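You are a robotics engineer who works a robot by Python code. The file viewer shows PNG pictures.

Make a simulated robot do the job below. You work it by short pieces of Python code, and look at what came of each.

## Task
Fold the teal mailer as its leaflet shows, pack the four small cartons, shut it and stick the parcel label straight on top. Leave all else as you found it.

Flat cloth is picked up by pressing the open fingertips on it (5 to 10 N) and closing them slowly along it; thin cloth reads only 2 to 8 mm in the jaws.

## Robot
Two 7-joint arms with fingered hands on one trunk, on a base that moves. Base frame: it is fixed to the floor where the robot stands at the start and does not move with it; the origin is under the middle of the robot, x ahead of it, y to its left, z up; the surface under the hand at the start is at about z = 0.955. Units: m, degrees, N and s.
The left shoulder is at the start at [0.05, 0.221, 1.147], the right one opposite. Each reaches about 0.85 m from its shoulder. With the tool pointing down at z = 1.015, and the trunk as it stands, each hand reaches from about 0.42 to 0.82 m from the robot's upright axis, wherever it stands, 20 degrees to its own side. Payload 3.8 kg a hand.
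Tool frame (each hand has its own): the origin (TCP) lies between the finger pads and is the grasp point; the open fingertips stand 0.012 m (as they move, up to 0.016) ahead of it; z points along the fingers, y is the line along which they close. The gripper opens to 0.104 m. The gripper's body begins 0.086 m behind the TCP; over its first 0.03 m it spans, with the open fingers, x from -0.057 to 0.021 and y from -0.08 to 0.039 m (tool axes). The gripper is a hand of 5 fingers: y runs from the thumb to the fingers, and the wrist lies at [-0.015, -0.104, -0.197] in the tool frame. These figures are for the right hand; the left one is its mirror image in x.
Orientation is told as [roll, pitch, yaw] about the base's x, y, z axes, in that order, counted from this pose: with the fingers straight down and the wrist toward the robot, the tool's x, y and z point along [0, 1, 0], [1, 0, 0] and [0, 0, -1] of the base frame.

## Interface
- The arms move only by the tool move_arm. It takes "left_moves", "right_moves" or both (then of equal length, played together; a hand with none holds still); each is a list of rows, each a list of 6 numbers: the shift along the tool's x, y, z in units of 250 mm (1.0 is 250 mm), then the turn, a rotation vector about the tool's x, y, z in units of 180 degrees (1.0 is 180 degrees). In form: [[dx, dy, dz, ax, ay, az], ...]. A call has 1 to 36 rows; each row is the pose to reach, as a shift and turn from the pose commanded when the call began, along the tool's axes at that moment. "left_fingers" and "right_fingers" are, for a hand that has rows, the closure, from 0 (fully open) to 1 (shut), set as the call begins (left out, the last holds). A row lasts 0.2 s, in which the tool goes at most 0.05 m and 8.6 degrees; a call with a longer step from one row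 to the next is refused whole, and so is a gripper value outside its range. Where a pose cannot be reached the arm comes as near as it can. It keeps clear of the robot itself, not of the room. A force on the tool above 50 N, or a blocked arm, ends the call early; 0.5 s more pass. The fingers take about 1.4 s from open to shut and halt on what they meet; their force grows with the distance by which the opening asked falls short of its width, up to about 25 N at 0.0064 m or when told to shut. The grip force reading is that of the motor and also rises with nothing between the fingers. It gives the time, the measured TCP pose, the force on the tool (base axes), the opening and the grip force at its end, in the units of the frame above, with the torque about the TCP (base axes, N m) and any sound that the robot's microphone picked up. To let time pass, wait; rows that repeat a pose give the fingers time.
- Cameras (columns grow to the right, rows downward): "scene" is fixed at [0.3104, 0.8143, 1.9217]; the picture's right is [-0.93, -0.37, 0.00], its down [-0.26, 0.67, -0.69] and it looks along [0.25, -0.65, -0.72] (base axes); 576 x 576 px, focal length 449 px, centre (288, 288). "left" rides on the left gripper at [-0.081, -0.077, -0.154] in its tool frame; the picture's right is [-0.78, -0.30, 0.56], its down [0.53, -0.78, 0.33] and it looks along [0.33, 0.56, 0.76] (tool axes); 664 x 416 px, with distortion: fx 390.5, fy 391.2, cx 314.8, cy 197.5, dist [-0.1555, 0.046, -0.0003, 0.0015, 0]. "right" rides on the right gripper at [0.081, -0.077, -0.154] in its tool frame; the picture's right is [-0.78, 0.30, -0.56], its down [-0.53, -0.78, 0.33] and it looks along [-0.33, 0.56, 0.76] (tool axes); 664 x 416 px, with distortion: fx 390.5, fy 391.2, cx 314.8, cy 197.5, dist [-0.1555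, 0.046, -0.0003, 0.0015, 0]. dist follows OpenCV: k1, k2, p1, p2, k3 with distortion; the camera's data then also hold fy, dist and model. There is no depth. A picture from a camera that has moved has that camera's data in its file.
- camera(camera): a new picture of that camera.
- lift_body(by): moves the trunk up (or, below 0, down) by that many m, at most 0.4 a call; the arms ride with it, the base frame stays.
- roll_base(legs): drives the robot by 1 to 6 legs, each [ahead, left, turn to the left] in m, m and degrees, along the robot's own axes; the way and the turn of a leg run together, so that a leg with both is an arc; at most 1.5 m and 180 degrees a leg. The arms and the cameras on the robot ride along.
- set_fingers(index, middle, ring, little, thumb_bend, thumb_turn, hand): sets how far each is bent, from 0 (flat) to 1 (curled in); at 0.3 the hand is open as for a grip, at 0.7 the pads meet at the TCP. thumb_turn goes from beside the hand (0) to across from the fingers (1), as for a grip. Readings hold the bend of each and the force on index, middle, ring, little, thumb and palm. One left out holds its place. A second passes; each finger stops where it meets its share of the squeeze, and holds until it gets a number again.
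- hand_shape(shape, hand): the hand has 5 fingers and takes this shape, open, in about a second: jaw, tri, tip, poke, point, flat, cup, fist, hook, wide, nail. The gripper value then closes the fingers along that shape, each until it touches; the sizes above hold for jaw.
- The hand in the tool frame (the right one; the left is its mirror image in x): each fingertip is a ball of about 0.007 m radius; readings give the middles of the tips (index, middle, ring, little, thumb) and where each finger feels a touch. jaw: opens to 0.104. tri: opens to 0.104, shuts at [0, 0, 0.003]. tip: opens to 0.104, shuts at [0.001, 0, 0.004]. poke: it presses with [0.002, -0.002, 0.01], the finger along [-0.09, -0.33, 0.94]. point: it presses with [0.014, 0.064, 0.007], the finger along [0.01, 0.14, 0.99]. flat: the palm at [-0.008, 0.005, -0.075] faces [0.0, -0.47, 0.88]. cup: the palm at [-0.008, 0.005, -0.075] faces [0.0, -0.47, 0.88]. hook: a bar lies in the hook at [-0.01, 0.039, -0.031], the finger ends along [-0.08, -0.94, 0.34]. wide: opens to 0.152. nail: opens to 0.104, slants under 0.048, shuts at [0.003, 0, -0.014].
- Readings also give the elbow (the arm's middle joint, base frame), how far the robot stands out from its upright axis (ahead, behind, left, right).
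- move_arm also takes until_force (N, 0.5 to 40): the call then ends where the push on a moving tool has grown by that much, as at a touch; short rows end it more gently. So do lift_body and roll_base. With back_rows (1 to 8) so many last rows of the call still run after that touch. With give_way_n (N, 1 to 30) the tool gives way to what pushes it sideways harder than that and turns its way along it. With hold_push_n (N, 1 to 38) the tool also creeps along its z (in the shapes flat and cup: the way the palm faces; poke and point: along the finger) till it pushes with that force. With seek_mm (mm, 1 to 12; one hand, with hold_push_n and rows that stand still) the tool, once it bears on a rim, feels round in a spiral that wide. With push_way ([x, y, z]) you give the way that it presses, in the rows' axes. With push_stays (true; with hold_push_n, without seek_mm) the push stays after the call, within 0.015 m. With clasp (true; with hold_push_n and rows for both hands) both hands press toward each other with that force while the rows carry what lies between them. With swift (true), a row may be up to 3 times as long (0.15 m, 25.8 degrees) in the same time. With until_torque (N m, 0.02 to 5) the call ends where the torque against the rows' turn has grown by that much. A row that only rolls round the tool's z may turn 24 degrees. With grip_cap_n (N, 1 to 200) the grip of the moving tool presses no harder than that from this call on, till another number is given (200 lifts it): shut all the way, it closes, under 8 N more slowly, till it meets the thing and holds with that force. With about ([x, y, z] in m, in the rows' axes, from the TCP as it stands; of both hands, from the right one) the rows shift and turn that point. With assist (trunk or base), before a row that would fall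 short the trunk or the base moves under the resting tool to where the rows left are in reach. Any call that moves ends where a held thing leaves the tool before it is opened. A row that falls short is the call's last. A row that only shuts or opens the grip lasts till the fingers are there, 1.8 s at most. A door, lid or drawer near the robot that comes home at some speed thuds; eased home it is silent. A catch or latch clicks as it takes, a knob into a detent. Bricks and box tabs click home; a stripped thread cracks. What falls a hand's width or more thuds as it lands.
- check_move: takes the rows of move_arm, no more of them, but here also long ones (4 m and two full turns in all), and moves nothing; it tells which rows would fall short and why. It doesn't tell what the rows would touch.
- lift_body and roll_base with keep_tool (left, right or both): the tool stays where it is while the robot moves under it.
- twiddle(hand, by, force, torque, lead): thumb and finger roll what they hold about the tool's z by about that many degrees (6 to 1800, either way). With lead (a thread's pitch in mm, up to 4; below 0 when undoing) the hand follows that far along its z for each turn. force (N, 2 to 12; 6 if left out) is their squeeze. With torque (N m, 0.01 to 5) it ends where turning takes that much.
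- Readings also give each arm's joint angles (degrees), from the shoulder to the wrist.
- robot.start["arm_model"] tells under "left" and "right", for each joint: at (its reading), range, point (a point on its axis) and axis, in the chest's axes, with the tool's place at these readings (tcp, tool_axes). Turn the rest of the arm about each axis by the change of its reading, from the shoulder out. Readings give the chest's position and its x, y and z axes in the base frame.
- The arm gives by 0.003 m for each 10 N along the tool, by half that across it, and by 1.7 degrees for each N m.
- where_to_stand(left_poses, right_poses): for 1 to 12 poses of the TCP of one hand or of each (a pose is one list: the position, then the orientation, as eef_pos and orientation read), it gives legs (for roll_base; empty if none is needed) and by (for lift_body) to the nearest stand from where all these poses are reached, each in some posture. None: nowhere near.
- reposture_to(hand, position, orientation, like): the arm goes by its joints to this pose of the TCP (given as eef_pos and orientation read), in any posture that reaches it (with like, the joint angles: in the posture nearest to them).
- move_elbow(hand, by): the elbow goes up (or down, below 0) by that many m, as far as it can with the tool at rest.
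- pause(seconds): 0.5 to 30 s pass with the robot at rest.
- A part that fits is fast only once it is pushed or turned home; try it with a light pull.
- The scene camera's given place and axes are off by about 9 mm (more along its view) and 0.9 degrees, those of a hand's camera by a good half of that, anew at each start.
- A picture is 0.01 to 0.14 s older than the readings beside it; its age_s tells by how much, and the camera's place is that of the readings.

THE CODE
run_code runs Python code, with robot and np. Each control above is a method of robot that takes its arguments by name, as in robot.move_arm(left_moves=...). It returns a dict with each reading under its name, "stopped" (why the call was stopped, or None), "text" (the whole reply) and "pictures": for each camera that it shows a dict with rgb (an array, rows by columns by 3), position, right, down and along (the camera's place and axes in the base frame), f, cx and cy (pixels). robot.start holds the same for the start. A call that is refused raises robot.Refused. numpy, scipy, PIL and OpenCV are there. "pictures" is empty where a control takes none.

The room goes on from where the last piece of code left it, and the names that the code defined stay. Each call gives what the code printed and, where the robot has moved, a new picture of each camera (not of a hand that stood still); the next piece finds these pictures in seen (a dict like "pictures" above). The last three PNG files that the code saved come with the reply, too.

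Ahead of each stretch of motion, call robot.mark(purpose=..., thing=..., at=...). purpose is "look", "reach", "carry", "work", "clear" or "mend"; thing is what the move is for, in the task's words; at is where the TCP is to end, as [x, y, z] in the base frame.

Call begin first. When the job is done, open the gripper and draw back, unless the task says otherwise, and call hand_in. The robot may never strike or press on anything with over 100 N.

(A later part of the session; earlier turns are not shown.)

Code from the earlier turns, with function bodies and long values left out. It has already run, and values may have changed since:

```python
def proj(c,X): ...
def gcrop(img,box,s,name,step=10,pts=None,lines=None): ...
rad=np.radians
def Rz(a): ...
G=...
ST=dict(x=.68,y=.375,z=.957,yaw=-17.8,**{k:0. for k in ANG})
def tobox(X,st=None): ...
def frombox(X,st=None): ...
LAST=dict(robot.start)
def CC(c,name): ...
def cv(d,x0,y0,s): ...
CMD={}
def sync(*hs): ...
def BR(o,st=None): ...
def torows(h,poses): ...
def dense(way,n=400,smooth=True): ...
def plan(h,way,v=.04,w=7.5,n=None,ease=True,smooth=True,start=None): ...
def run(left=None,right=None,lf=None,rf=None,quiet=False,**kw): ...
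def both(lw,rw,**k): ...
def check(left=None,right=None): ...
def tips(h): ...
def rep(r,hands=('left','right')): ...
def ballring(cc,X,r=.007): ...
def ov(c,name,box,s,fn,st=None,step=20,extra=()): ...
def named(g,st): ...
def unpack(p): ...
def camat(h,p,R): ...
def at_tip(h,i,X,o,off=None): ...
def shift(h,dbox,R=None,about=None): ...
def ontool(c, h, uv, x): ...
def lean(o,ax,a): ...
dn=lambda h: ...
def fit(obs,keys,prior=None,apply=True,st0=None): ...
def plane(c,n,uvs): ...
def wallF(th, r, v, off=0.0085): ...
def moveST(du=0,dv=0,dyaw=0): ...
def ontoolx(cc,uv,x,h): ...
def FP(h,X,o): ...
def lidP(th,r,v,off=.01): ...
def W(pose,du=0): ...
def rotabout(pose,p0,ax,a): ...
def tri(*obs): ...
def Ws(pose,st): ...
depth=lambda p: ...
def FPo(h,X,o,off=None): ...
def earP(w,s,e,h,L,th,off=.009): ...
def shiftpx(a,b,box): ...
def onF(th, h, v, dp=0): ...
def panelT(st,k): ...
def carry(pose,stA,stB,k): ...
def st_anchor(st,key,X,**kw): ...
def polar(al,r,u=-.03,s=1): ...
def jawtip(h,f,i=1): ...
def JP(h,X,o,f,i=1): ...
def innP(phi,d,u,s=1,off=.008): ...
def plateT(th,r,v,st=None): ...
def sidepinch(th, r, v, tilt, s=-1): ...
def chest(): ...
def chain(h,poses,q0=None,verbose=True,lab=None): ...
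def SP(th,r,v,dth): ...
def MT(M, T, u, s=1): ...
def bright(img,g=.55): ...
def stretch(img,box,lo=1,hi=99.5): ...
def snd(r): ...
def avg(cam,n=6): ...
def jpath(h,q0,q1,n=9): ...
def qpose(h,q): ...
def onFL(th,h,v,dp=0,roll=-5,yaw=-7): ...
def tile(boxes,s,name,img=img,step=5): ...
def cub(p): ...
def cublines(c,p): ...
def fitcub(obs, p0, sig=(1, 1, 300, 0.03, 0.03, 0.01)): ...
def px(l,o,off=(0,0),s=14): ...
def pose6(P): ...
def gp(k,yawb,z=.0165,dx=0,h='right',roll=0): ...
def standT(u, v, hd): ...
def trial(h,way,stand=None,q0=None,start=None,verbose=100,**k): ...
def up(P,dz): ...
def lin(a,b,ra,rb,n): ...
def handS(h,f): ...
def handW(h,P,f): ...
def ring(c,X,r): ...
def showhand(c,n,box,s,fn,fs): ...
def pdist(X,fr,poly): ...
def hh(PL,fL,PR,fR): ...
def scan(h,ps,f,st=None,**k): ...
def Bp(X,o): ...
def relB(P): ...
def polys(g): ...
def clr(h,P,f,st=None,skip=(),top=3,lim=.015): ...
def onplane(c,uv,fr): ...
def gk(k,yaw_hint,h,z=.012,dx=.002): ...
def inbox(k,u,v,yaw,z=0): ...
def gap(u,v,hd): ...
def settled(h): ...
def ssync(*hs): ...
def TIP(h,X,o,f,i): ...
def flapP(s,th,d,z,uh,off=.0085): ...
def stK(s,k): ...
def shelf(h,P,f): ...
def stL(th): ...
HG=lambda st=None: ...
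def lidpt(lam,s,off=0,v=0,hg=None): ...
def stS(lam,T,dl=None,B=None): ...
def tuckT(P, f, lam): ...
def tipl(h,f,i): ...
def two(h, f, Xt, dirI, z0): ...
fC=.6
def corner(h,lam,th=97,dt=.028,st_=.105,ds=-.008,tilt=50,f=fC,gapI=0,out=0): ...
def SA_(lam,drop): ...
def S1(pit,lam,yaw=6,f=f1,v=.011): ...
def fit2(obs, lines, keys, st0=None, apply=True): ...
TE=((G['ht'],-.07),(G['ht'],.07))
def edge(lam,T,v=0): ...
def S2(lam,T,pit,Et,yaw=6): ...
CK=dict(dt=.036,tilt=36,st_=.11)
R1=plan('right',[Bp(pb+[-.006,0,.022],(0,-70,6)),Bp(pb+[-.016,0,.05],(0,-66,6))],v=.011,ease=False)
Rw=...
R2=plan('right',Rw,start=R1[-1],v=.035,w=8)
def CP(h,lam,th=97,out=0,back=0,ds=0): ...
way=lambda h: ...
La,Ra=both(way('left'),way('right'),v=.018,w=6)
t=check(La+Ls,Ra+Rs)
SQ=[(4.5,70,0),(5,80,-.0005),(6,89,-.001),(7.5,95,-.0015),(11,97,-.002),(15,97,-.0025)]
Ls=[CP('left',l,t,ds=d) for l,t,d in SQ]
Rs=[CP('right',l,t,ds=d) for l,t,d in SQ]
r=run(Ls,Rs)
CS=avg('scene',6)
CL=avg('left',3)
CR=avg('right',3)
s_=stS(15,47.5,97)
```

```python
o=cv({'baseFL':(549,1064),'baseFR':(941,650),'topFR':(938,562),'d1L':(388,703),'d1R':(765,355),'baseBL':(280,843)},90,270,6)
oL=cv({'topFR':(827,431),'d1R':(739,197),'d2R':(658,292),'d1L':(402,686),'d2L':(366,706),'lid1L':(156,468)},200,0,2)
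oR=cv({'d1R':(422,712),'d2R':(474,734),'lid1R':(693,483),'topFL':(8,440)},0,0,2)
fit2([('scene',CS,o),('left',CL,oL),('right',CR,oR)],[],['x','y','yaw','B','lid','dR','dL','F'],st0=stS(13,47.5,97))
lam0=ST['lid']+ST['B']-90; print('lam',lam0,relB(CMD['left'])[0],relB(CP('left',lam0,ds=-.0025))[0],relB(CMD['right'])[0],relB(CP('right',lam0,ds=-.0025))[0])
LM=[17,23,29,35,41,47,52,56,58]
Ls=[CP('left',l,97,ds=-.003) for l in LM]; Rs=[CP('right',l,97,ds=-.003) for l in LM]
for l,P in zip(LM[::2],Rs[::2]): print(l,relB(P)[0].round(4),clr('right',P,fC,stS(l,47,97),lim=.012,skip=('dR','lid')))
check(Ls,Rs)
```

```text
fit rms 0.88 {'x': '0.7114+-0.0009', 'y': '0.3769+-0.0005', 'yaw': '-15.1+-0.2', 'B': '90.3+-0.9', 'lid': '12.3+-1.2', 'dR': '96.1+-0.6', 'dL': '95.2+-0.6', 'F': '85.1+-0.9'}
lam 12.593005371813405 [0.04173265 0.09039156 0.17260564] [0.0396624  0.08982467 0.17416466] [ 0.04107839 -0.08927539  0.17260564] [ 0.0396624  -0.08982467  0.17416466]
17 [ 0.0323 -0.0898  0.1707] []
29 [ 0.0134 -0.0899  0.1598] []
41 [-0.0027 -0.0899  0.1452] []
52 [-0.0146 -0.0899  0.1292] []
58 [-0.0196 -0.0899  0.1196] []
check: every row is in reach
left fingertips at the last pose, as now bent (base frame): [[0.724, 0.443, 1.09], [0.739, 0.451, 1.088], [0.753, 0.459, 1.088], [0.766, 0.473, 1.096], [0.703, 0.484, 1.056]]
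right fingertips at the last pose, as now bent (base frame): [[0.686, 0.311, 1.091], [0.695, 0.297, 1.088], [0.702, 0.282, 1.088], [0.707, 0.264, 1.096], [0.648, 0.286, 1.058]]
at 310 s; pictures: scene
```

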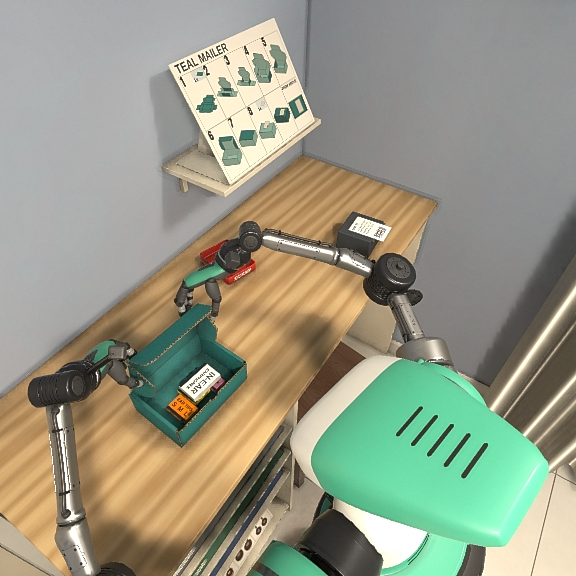

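```python
Ls=[CP('left',l,97.5,ds=-.004) for l in LM]; Rs=[CP('right',l,97.5,ds=-.004) for l in LM]
robot.mark(purpose='work',thing='lid of the teal mailer',at=[float(x) for x in Rs[-1][0]])
r=run(Ls,Rs); snd(r)
CS=avg('scene',6); CL=avg('left',3); CR=avg('right',3); s_=stS(58,47.5,97); ov(CS,'scene',(100,300,270,460),6,'a.png',s_); ov(CL,'left',(200,0,664,416),2,'b.png',s_); ov(CR,'right',(0,0,464,416),2,'c.png',s_)
```

```text
t 312.2 stopped: None ['left_touch: [[-0.0083, 0.0229, 0.0068], -, -, -, [-0.0053, -0.0239, 0.0059]]', 'right_touch: [[0.0075, 0.0234, 0.007], -, -, -, [0.005, -0.0254, 0.007]]', "left joints allow a turn about the tool's z of: [190.0, -150.0]", "right joints allow a turn about the tool's z of: [0.0, 0.0]"]
  left box [-0.0201  0.0882  0.1209] ori [-12.4 -36.2 -40.2] err [-1.3 -1.4  1.9] F [1.3 2.1 2.4] ff [1.8, 0.0, 0.0, 0.0, 1.3, 0.1] open 0.041 q [52.0, 63.0, -33.8, 125.0, 77.6, -37.3, 13.6]
     idx [-0.0063  0.0674  0.1349] mid [0.0073 0.0784 0.1325] thumb [-0.037   0.1017  0.1016]
  right box [-0.0221 -0.0907  0.1208] ori [ 12.  -36.   40.4] err [-3.3 -1.1  1.8] F [-1.2 -1.7  1.4] ff [1.2, 0.0, 0.0, 0.0, 1.5, 0.1] open 0.0395 q [95.0, 72.0, -81.7, 120.9, 100.9, -21.2, 0.5]
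     idx [-0.0076 -0.0705  0.1341] mid [ 0.005  -0.0821  0.1323] thumb [-0.0396 -0.1049  0.1007]
['time_s: 312.2']
at 312 s; pictures: scene, right, left, a.png, b.png, c.png
```

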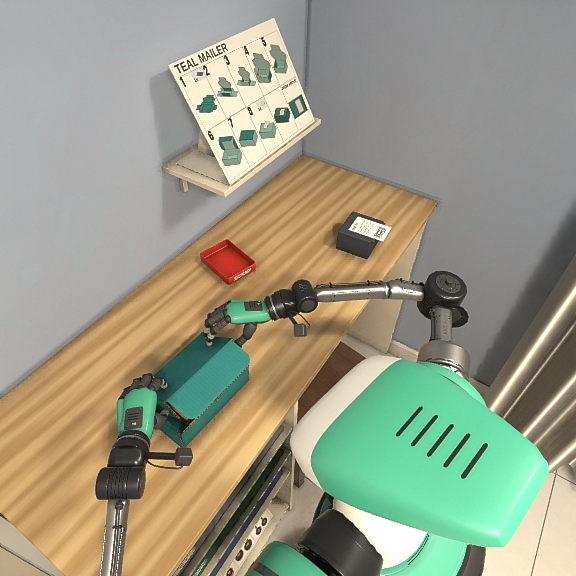

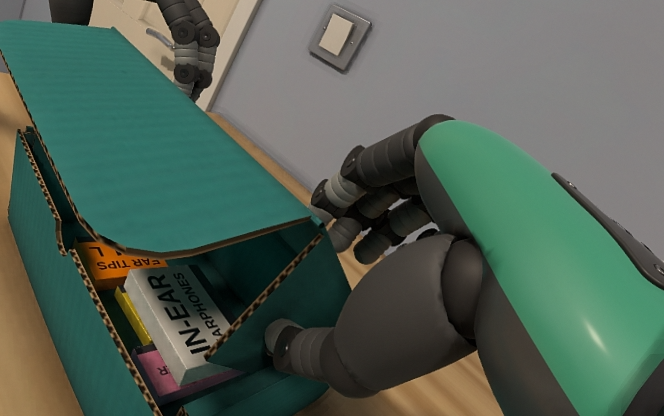

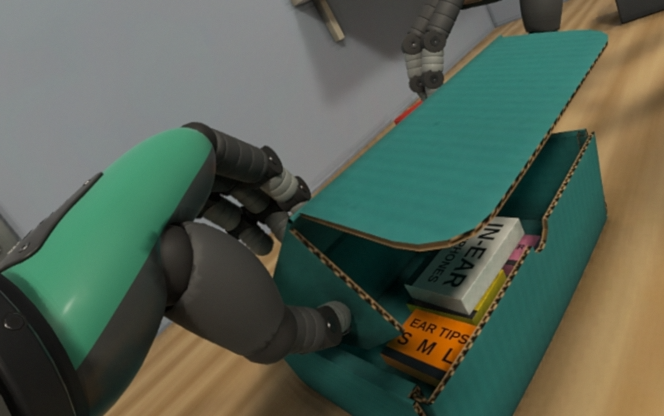

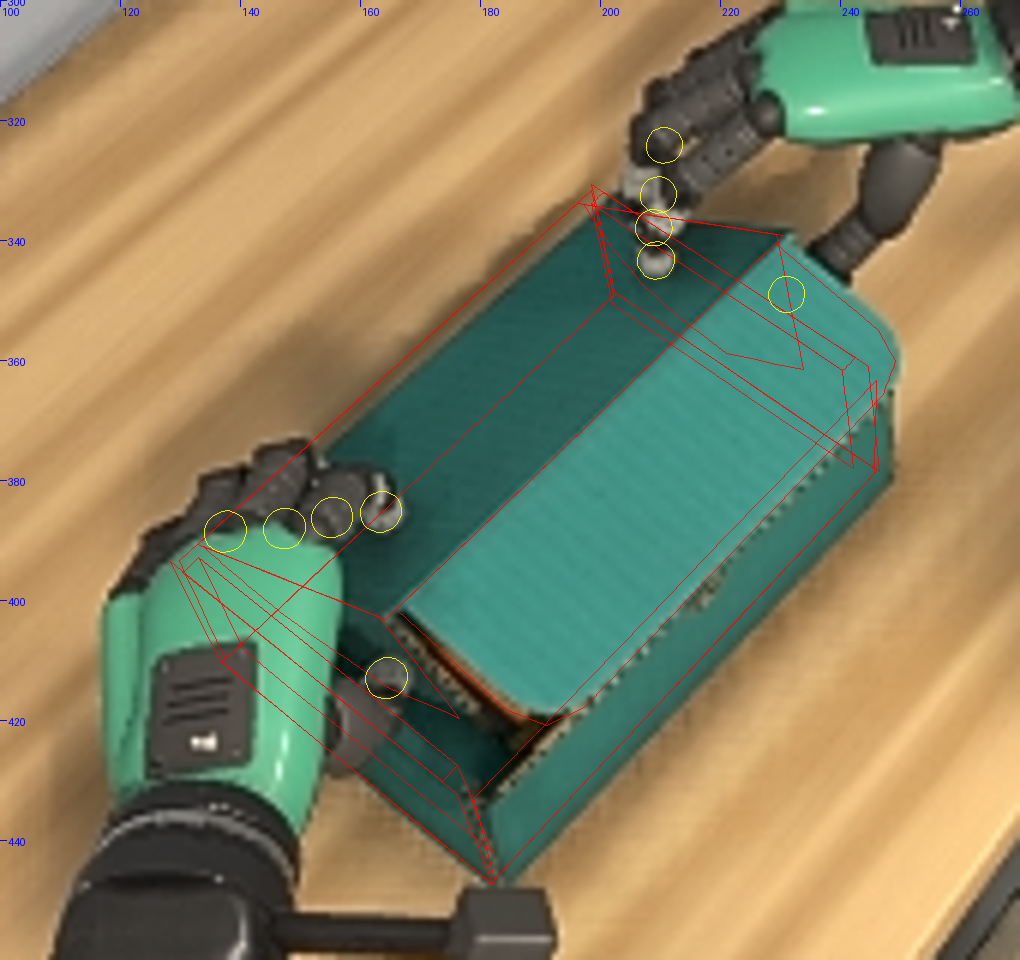

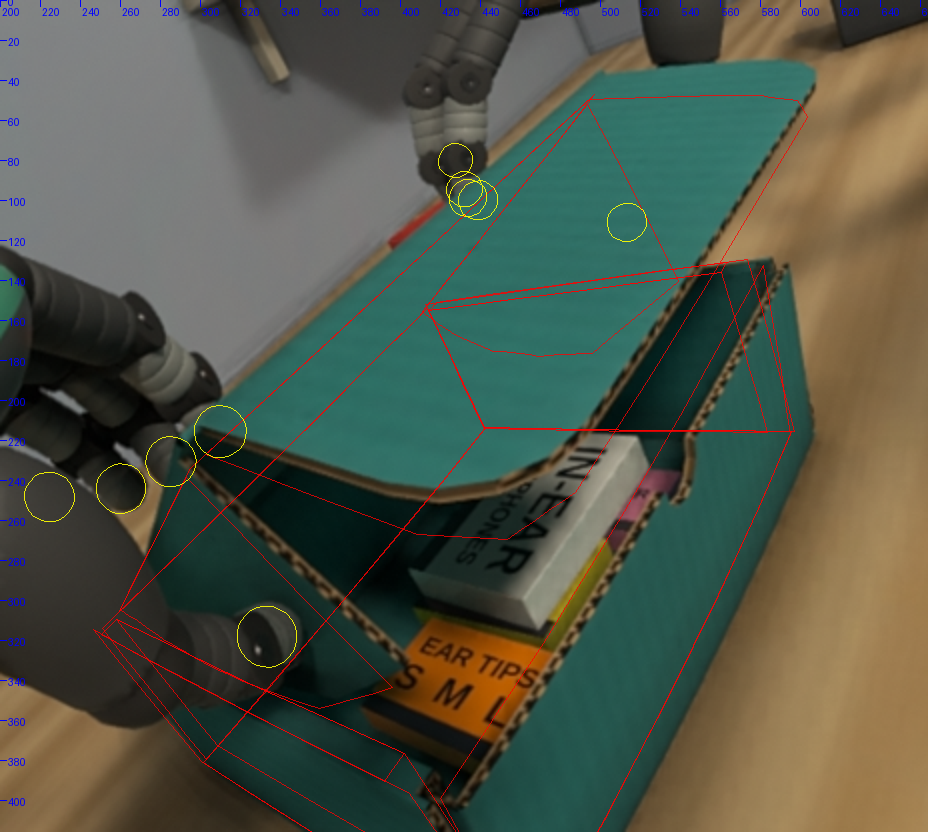

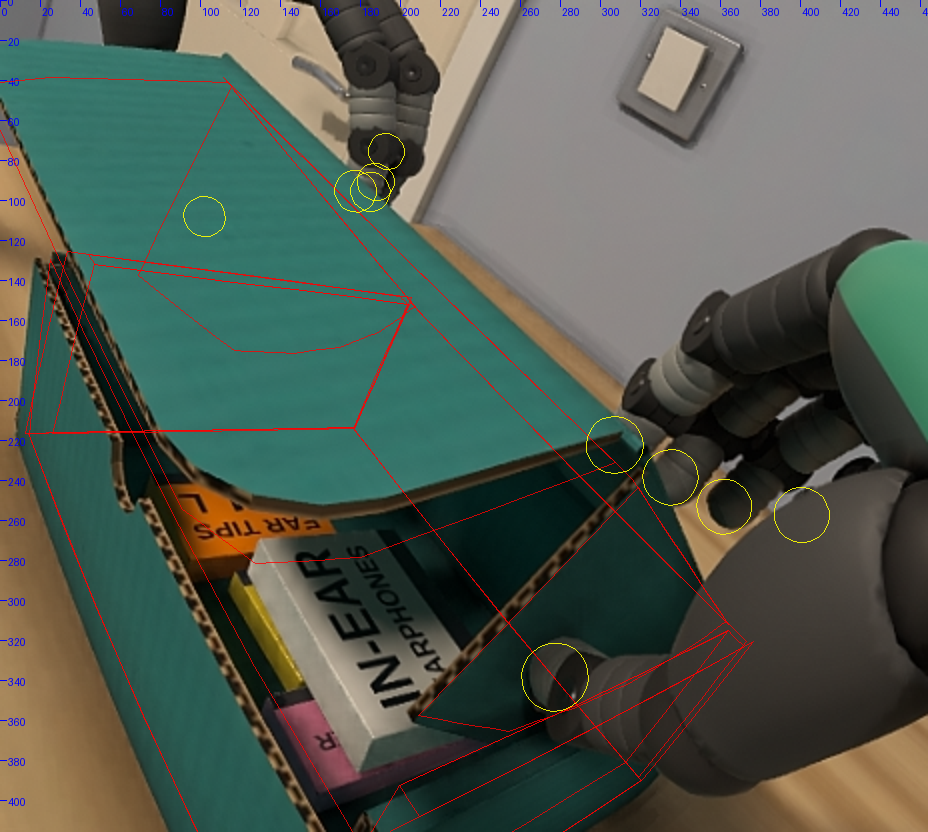

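```python
o=cv({'baseFR':(893,480),'lid1R':(790,232),'topFL':(484,808)},100,300,6)
oL=cv({'topFR':(787,266),'baseFR':(814,430),'d1L':(405,666),'lid1R':(601,71),'topFL':(459,806),'nL':(660,497)},200,0,2)
oR=cv({'d1R':(414,716),'lid1L':(223,54),'topFL':(40,261),'baseFL':(17,432),'nR':(146,501),'baseBR':(658,772)},0,0,2)
lines=[('left',CL,'T',TE,px([(810,95),(700,262),(580,430)],(200,0),s=2)),('right',CR,'T',TE,px([(2,105),(70,255),(150,420)],(0,0),s=2))]
fit2([('scene',CS,o),('left',CL,oL),('right',CR,oR)],lines,['x','y','yaw','B','lid','dR','dL','F','T'],st0=stS(55,47.5,97))
lam0=ST['lid']+ST['B']-90; print(lam0,HG())
ov(CL,'left',(200,0,664,416),2,'b.png'); ov(CR,'right',(0,0,464,416),2,'c.png')
x0,y0,h0=LAST['robot x, y, heading']; print(tobox([x0,y0,0]),h0-ST['yaw'],tobox(LAST['right_elbow']),tobox(LAST['left_elbow']))
```

```text
fit rms 1.23 {'x': '0.7072+-0.0007', 'y': '0.3770+-0.0005', 'yaw': '-15.6+-0.2', 'B': '92.8+-0.9', 'lid': '51.9+-1.2', 'dR': '94.3+-0.9', 'dL': '98.6+-1.0', 'F': '84.1+-0.7', 'T': '48.4+-1.5'}
54.75779219517082 [ 7.04742579e-02 -2.49063531e-17  7.49153773e-02]
[-0.5269635   0.01393046 -0.9572819 ] -1.4139413977466884 [-0.36890772 -0.48235155  0.1825181 ] [-0.34383839  0.4814242   0.0969181 ]
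at 312 s; pictures: b.png, c.png
```

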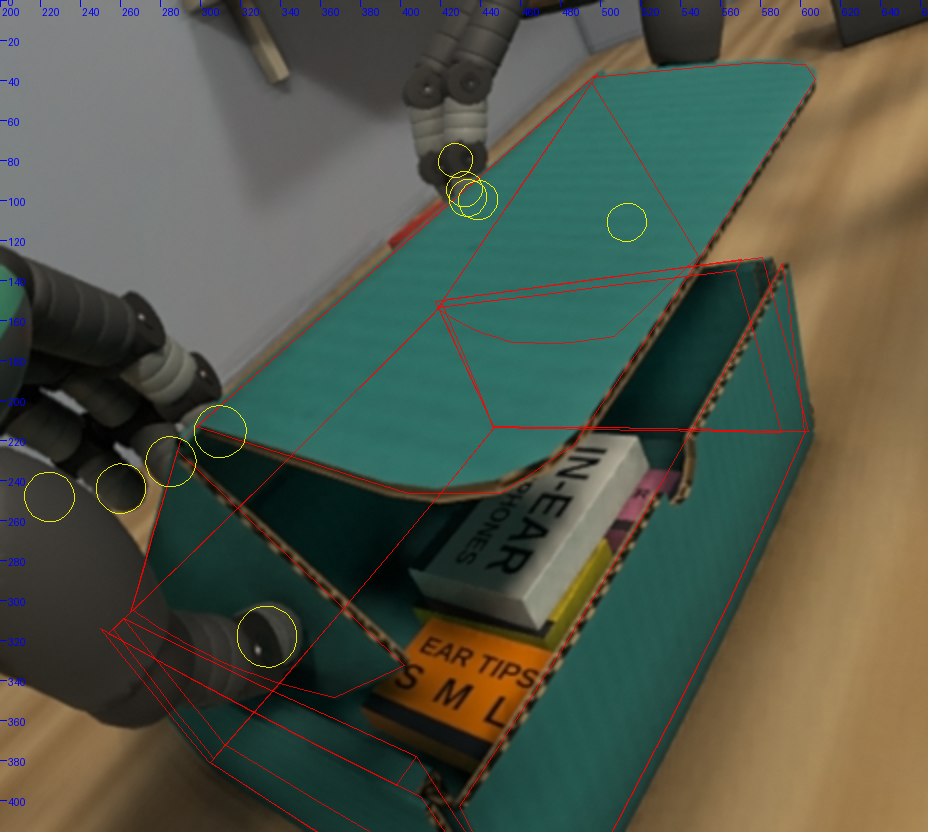

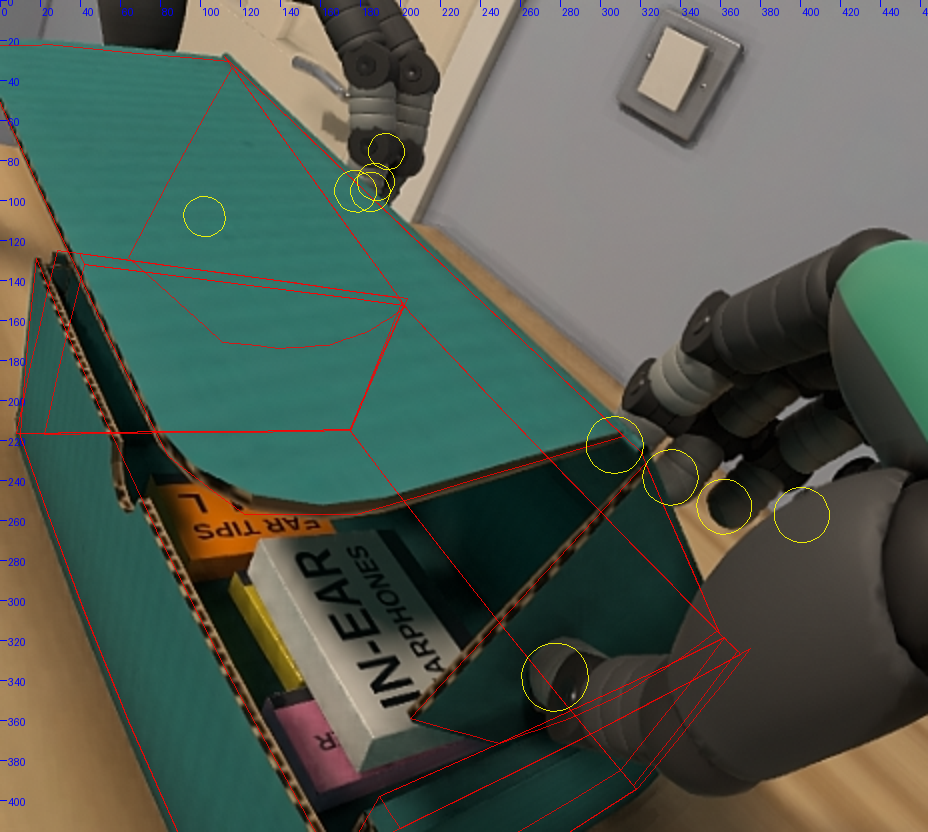

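```python
ST['B']=92; ST['lid']=53; ST['F']=85
fR=.5
def RT(lam,T,d=.045,off=.009,offI=.008,v=-.002,f=fR):
    t=rad(lam+T); Xt=lidpt(lam,G['ll'],0,v)+d*np.array([-np.sin(t),0,np.cos(t)])+off*np.array([np.cos(t),0,np.sin(t)])
    D=np.linalg.norm(tipl('right',f,0)-tipl('right',f,4)); ss=np.linspace(.03,.16,400); I=np.array([lidpt(lam,s,offI,v+.009) for s in ss])
    i=np.argmin(abs(np.linalg.norm(I-Xt,axis=1)-D)); return two('right',f,Xt,I[i]-Xt,[.25,0,-1]),ss[i]
TK=[(55,48),(55,58),(55.5,68),(56,78),(57,88),(58,96),(60,101),(63,102),(66,101)]
for l,T in TK:
    P,s=RT(l,T); e=edge(l,T); print(l,T,'s %.3f'%s,relB(P)[0].round(4),relB(P)[1].round(0),'edge',e[[0,2]].round(4),clr('right',P,fR,stS(l,T,90),lim=.006,skip=(('T','tip4'),('lid','tip0'))))
print('front top',tobox(named(G,ST)['topFL']).round(4))
P0=RT(55,48,off=.012,offI=.008)[0]
pb,ob=relB(CMD['right'])
Rw=[Bp(pb+[0,-.012,.003],ob),Bp(pb+[-.003,-.022,.035],(12,-28,38)),Bp([-.04,-.085,.183],(6,-10,24)),up(P0,.018),P0]
Ra=plan('right',Rw,v=.022,w=7); print(len(Ra)); scan('right',Ra,fR,stS(55,48,90),lim=.006)
Lo=shift('left',[0,.008,0]); print('hh',[round(hh(Lo,fC,P,fR),3) for P in Ra[-4:]])
w,qs=chain('right',Ra+[RT(*k)[0] for k in TK],verbose=3); check([Lo],Ra+[RT(*k)[0] for k in TK])
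```

```text
55 48 s 0.124 [-0.0578 -0.0004  0.1573] [-2.  2.  3.] edge [-0.1132  0.1417] [('lid:tip1', 1), ('lid:tip2', 6)]
55 58 s 0.123 [-0.0572 -0.0004  0.153 ] [-2. -4.  3.] edge [-0.1095  0.1303] [('lid:tip1', 0), ('lid:tip2', 5)]
55.5 68 s 0.121 [-0.0562 -0.0004  0.1476] [ -1. -11.   3.] edge [-0.1042  0.1181] [('lid:tip1', 0), ('lid:tip2', 5)]
56 78 s 0.118 [-0.054  -0.0005  0.1419] [ -1. -16.   3.] edge [-0.097   0.1073] [('lid:tip1', 0), ('lid:tip2', 4)]
57 88 s 0.113 [-0.0509 -0.0005  0.1353] [ -0. -20.   3.] edge [-0.0883  0.0966] [('lid:tip1', 0), ('lid:tip2', 4)]
58 96 s 0.108 [-0.0475 -0.0005  0.1297] [  0. -22.   3.] edge [-0.0804  0.089 ] [('lid:tip1', 0), ('lid:tip2', 4)]
60 101 s 0.105 [-0.046  -0.0005  0.1236] [  0. -25.   3.] edge [-0.0752  0.0815] [('lid:tip1', 0), ('lid:tip2', 4)]
63 102 s 0.104 [-0.0477 -0.0006  0.1169] [  1. -28.   3.] edge [-0.0741  0.0734] [('lid:tip1', 0), ('lid:tip2', 4)]
66 101 s 0.105 [-0.0505 -0.0006  0.111 ] [  1. -31.   3.] edge [-0.075   0.0661] [('lid:tip1', 0), ('lid:tip2', 3)]
front top [-0.0807  0.1083  0.074 ]
12
    right 0 [-0.014 -0.1    0.121] [('lid:tip0', 5)]
    right 11 [-0.058 -0.     0.159] [('lid:tip0', 0), ('lid:tip1', 1), ('T:tip4', 4)]
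hh [0.085, 0.067, 0.061, 0.058]
   0 err 0.000 0.0 [ 88.  73. -74. 120. 103. -23.  -4.] elbow [-0.37 -0.48  0.17] wrist [-0.13 -0.27  0.21]
   3 err 0.000 0.0 [ 95.  65. -63. 119.  88. -53.  25.] elbow [-0.34 -0.47  0.19] wrist [-0.14 -0.24  0.31]
   6 err 0.000 0.0 [109.  49. -70. 116.  79. -79.  49.] elbow [-0.28 -0.42  0.24] wrist [-0.15 -0.14  0.36]
   9 err 0.000 0.0 [125.  30. -85. 106.  84. -88.  69.] elbow [-0.25 -0.34  0.31] wrist [-0.15 -0.03  0.38]
   12 err 0.000 0.0 [126.  28. -90. 107.  83. -88.  74.] elbow [-0.24 -0.33  0.31] wrist [-0.16 -0.01  0.36]
   15 err 0.000 0.0 [123.  33. -91. 122.  62. -86.  87.] elbow [-0.25 -0.35  0.29] wrist [-0.21 -0.02  0.3 ]
   18 err 0.000 0.0 [116.  34. -92. 128.  45. -88.  92.] elbow [-0.24 -0.35  0.27] wrist [-0.22 -0.03  0.26]
   20 err 0.000 0.0 [111.  35. -93. 133.  34. -91.  95.] elbow [-0.23 -0.36  0.24] wrist [-0.24 -0.03  0.23]
check: every row is in reach
left fingertips at the last pose, as now bent (base frame): [[0.726, 0.45, 1.09], [0.742, 0.458, 1.087], [0.755, 0.467, 1.086], [0.769, 0.48, 1.096], [0.706, 0.492, 1.056]]
right fingertips at the last pose, as now bent (base frame): [[0.684, 0.39, 1.078], [0.68, 0.373, 1.079], [0.675, 0.358, 1.082], [0.667, 0.343, 1.093], [0.633, 0.395, 1.05]]
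at 312 s; pictures: scene
```

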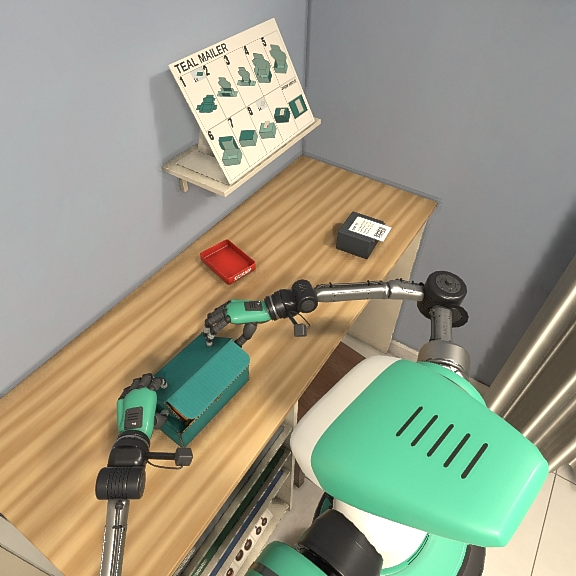

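```python
Ra=[Bp(pb+[0,-.005,.0],ob)]+plan('right',Rw,start=Bp(pb+[0,-.005,.0],ob),v=.026,w=7.5)
La=[shift('left',[0,.005,0]),shift('left',[0,.009,0])]
robot.mark(purpose='reach',thing='tuck flap of the teal mailer',at=[float(x) for x in P0[0]])
r=run(La,Ra,rf=fR); snd(r)
CS=avg('scene',6); CL=avg('left',3); CR=avg('right',3); s_=stS(55,48,88); ov(CL,'left',(200,0,664,416),2,'b.png',s_); ov(CR,'right',(0,0,464,416),2,'c.png',s_)
```

```text
t 315.0 stopped: None ['left_touch: [[-0.0083, 0.0227, 0.0073], -, -, -, [-0.0049, -0.0239, 0.0072]]', 'right_touch: [-, [-0.007, 0.0317, 0.0123], -, -, -]', "left joints allow a turn about the tool's z of: [190.0, -150.0]", "right joints allow a turn about the tool's z of: [110.0, -150.0]"]
  left box [-0.0161  0.0974  0.1182] ori [-12.5 -36.1 -39.6] err [-0.6 -2.1 -0.8] F [0.4 0.1 1.3] ff [0.9, 0.0, 0.0, 0.1, 0.6, 0.0] open 0.0374 q [51.2, 64.7, -33.5, 124.7, 80.3, -36.3, 11.5]
     idx [-0.0008  0.0773  0.1317] mid [0.009  0.0894 0.1279] thumb [-0.0324  0.1092  0.0995]
  right box [-0.0596 -0.0023  0.1586] ori [-2.3  4.1  2.4] err [-1.2 -2.  -0.4] F [1.  0.5 2.1] ff [0.1, 1.2, 0.0, 0.1, 0.1, 0.0] open 0.0518 q [126.3, 27.6, -89.7, 105.3, 85.1, -89.0, 73.1]
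     idx [-0.0269  0.0048  0.1514] mid [-0.0268 -0.0119  0.1519] thumb [-0.0939 -0.004   0.1583]
['time_s: 315.0']
at 315 s; pictures: scene, right, left, b.png, c.png
```

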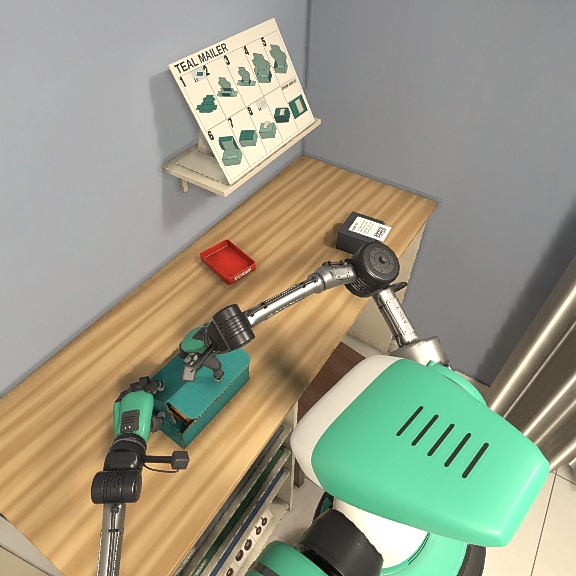

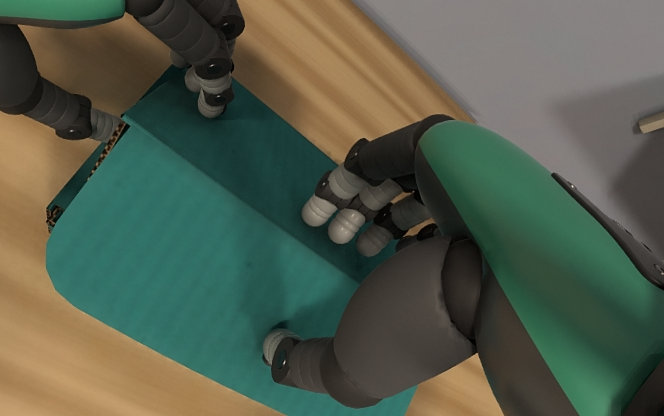

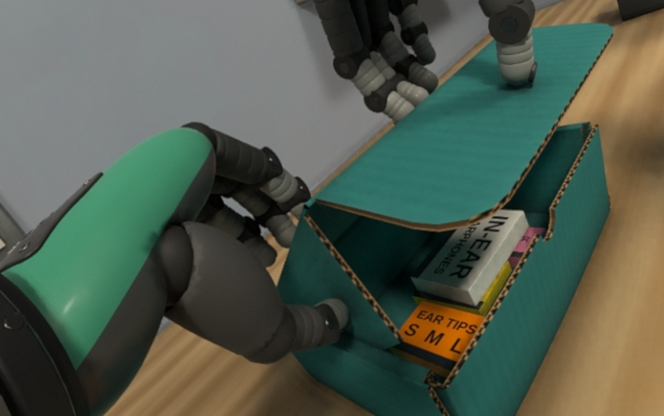

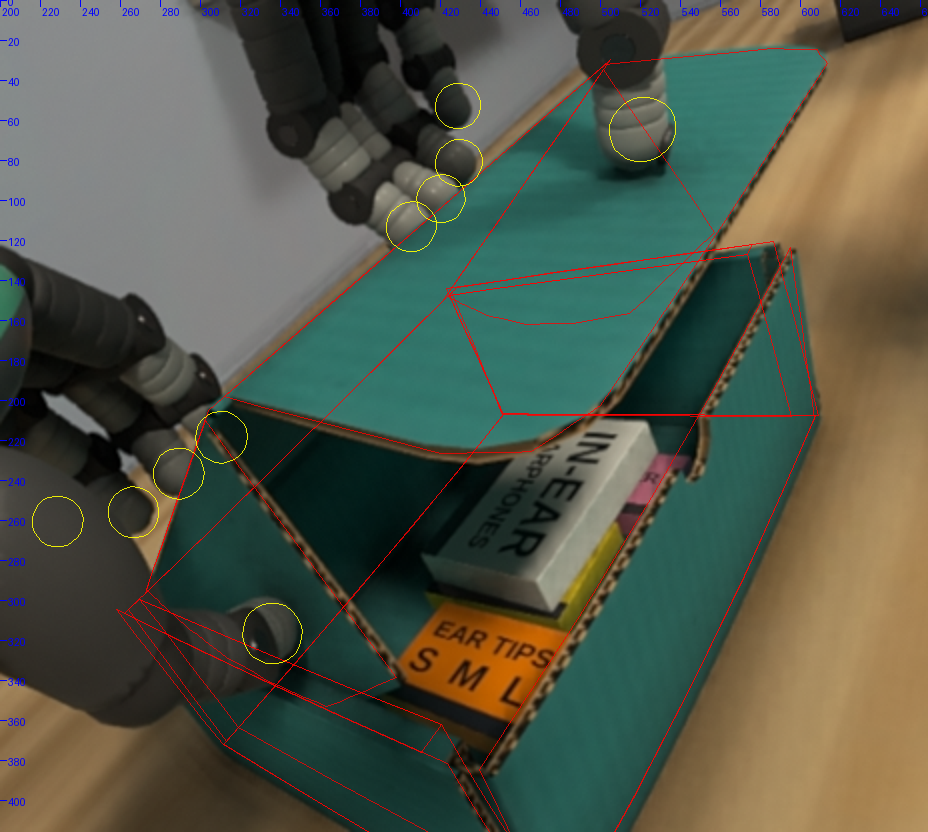

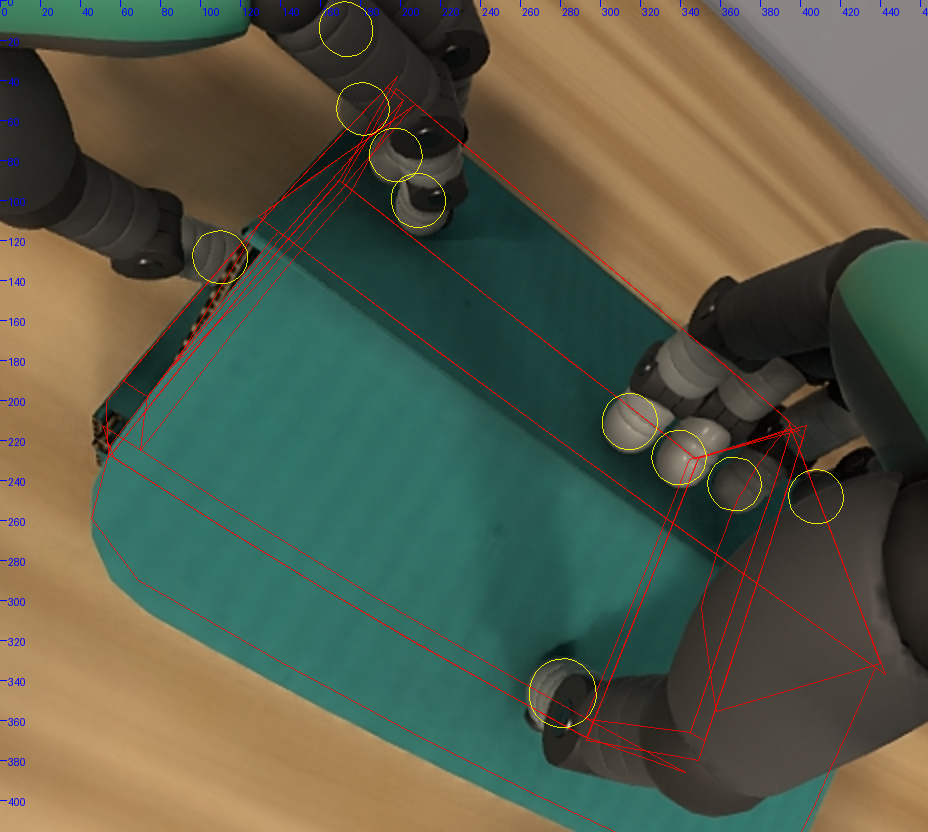

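```python
CS=avg('scene',8); CL=avg('left',4); CR=avg('right',4)
ST['dL']=ST['dR']=89
print(proj(CC(CS,'scene'),[frombox([0,0,0])]))
gcrop(CS['rgb'],(0,0,576,576),2,'s.png',step=50)
ov(CL,'left',(0,0,664,416),2,'l.png')
ov(CR,'right',(0,0,664,416),2,'r.png')
```

```text
[[194.69907772 394.55095067]]
at 315 s; pictures: s.png, l.png, r.png
```

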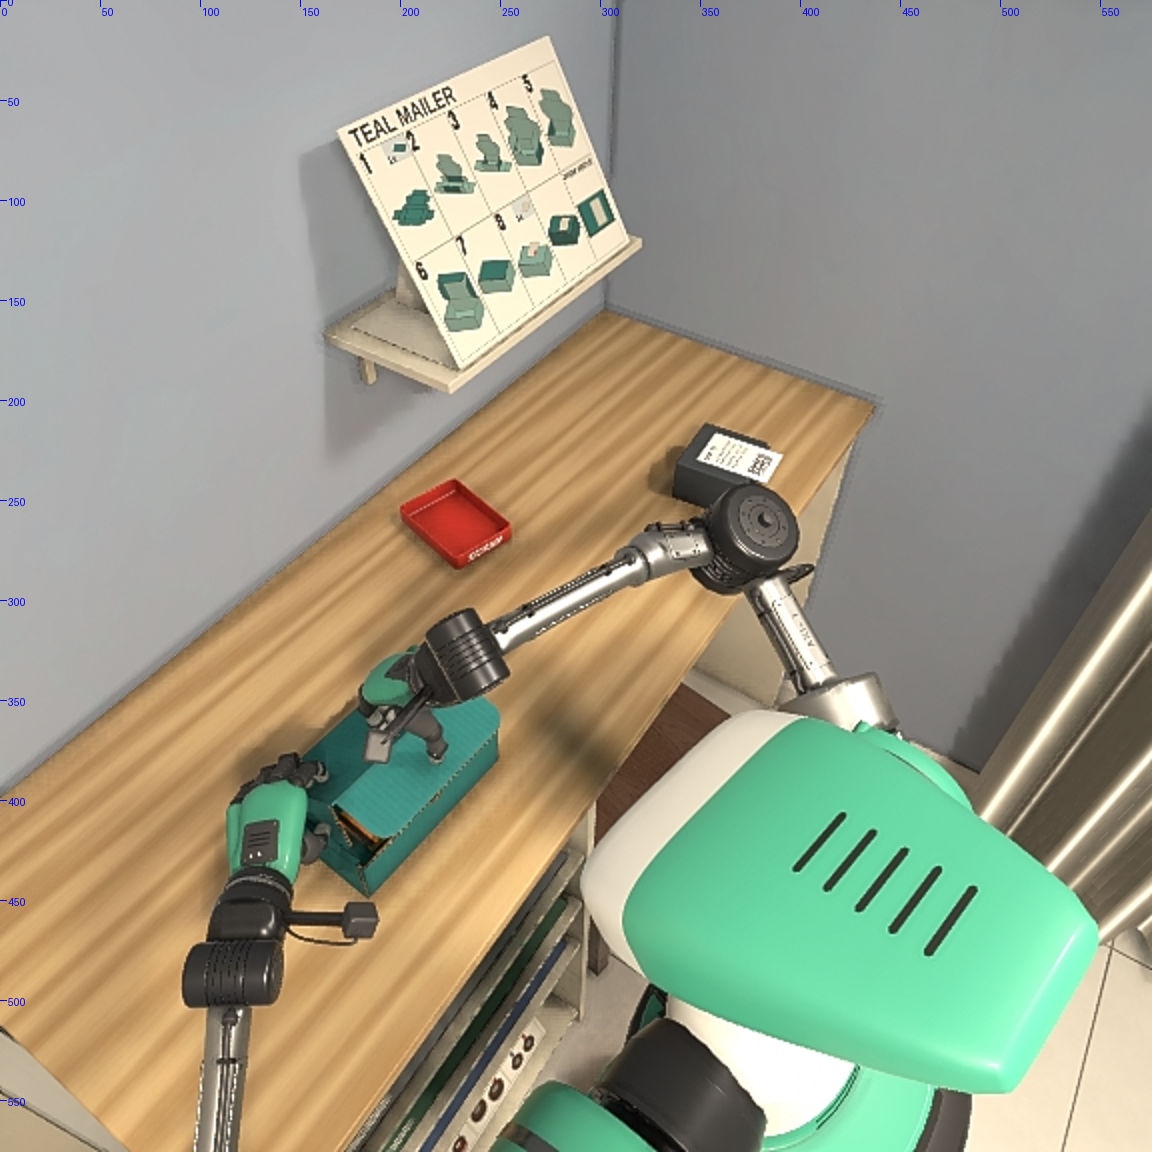

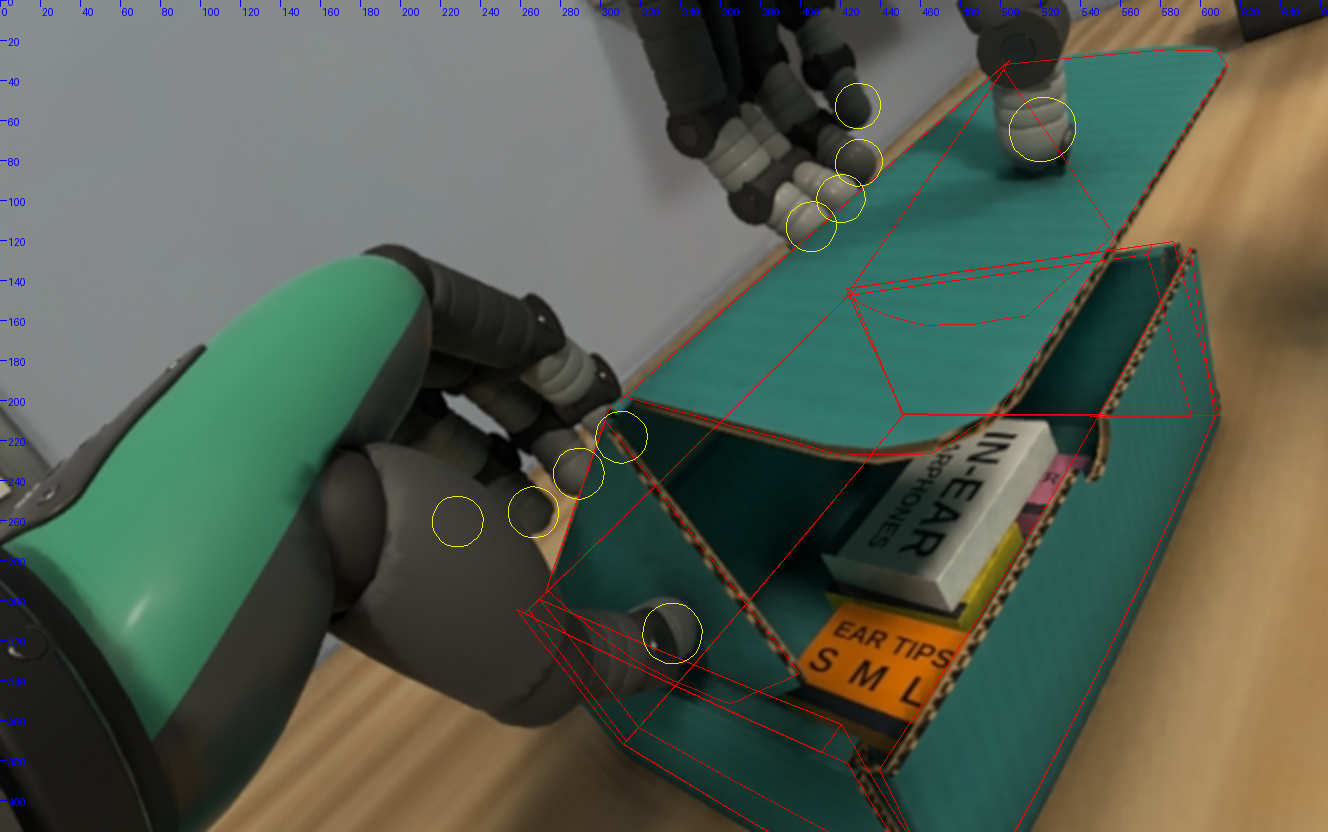

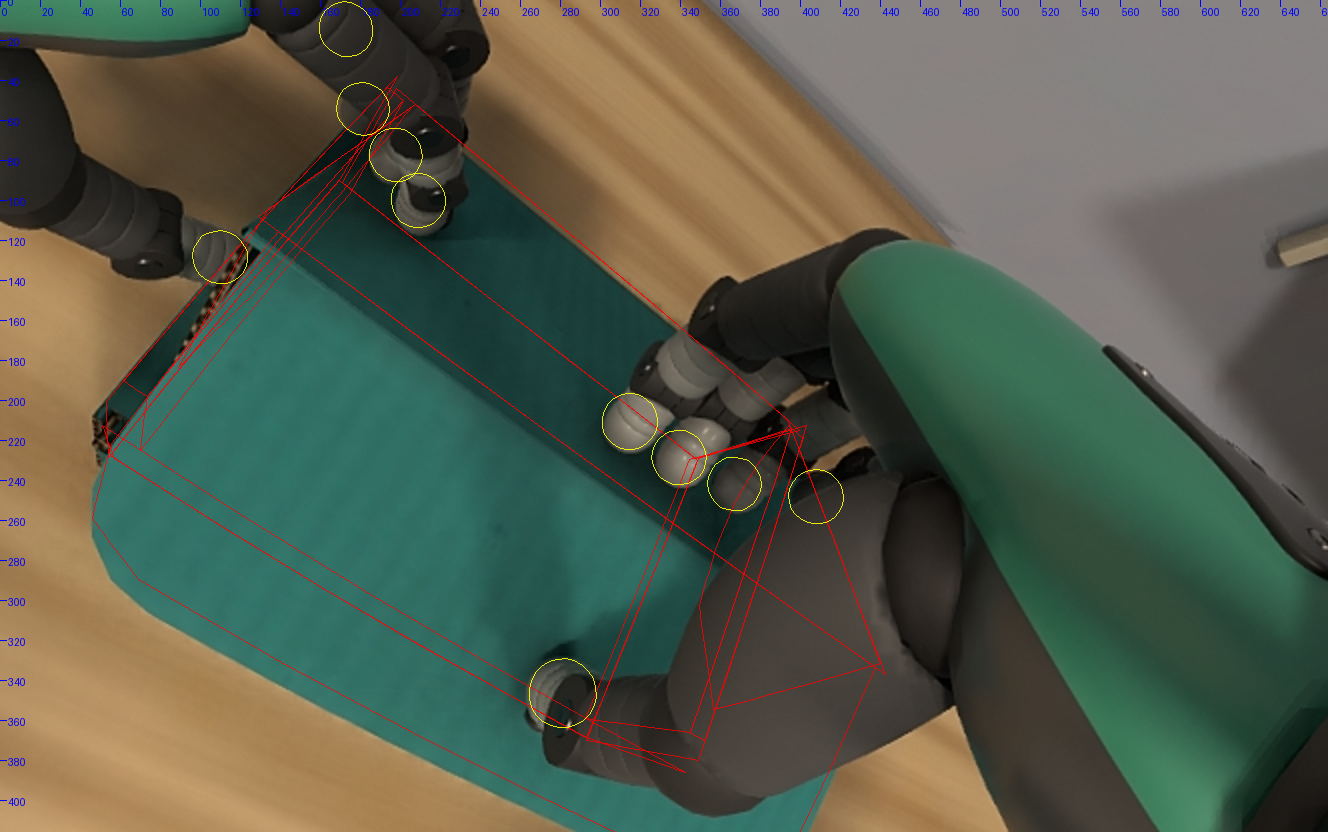

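```python
print(list(named(G,ST).keys())); print(TE); print({k:np.round(v,4).tolist() for k,v in polys(G).items() if k in('F','front','T','lid','B')}, list(polys(G).keys()))
gcrop(bright(CL['rgb']) if True else CL['rgb'],(400,90,664,416),4,'l.png',step=10)
gcrop(bright(CR['rgb']),(20,20,300,340),4,'r.png',step=10)
ov(CS,'scene',(130,330,270,460),8,'s.png',step=10)
```

```text
['slotBL', 'baseBL', 'outBL', 'innBL', 'topBL', 'e1BL', 'e2BL', 'e0BL', 'slotFL', 'baseFL', 'outFL', 'innFL', 'topFL', 'e1FL', 'e2FL', 'e0FL', 'lid0L', 'lid1L', 'd1L', 'd2L', 'slotBR', 'baseBR', 'outBR', 'innBR', 'topBR', 'e1BR', 'e2BR', 'e0BR', 'slotFR', 'baseFR', 'outFR', 'innFR', 'topFR', 'e1FR', 'e2FR', 'e0FR', 'lid0R', 'lid1R', 'd1R', 'd2R', 'notch', 'nL', 'nR']
((0.069, -0.07), (0.069, 0.07))
{'F': [[0.0, -0.1083], [0.0743, -0.1083], [0.0743, 0.1083], [0.0, 0.1083]], 'B': [[0.0, -0.1083], [0.075, -0.1083], [0.075, 0.1083], [0.0, 0.1083]], 'lid': [[0.0, -0.0997], [0.1435, -0.0997], [0.1435, 0.0997], [0.0, 0.0997]], 'T': [[0.0, -0.095], [0.051, -0.095], [0.064, -0.09], [0.069, -0.077], [0.069, 0.077], [0.064, 0.09], [0.051, 0.095], [0.0, 0.095]]} ['base', 'F', 'B', 'lid', 'T', 'oL', 'sL', 'iL', 'dL', 'oR', 'sR', 'iR', 'dR']
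at 315 s; pictures: l.png, r.png, s.png
```

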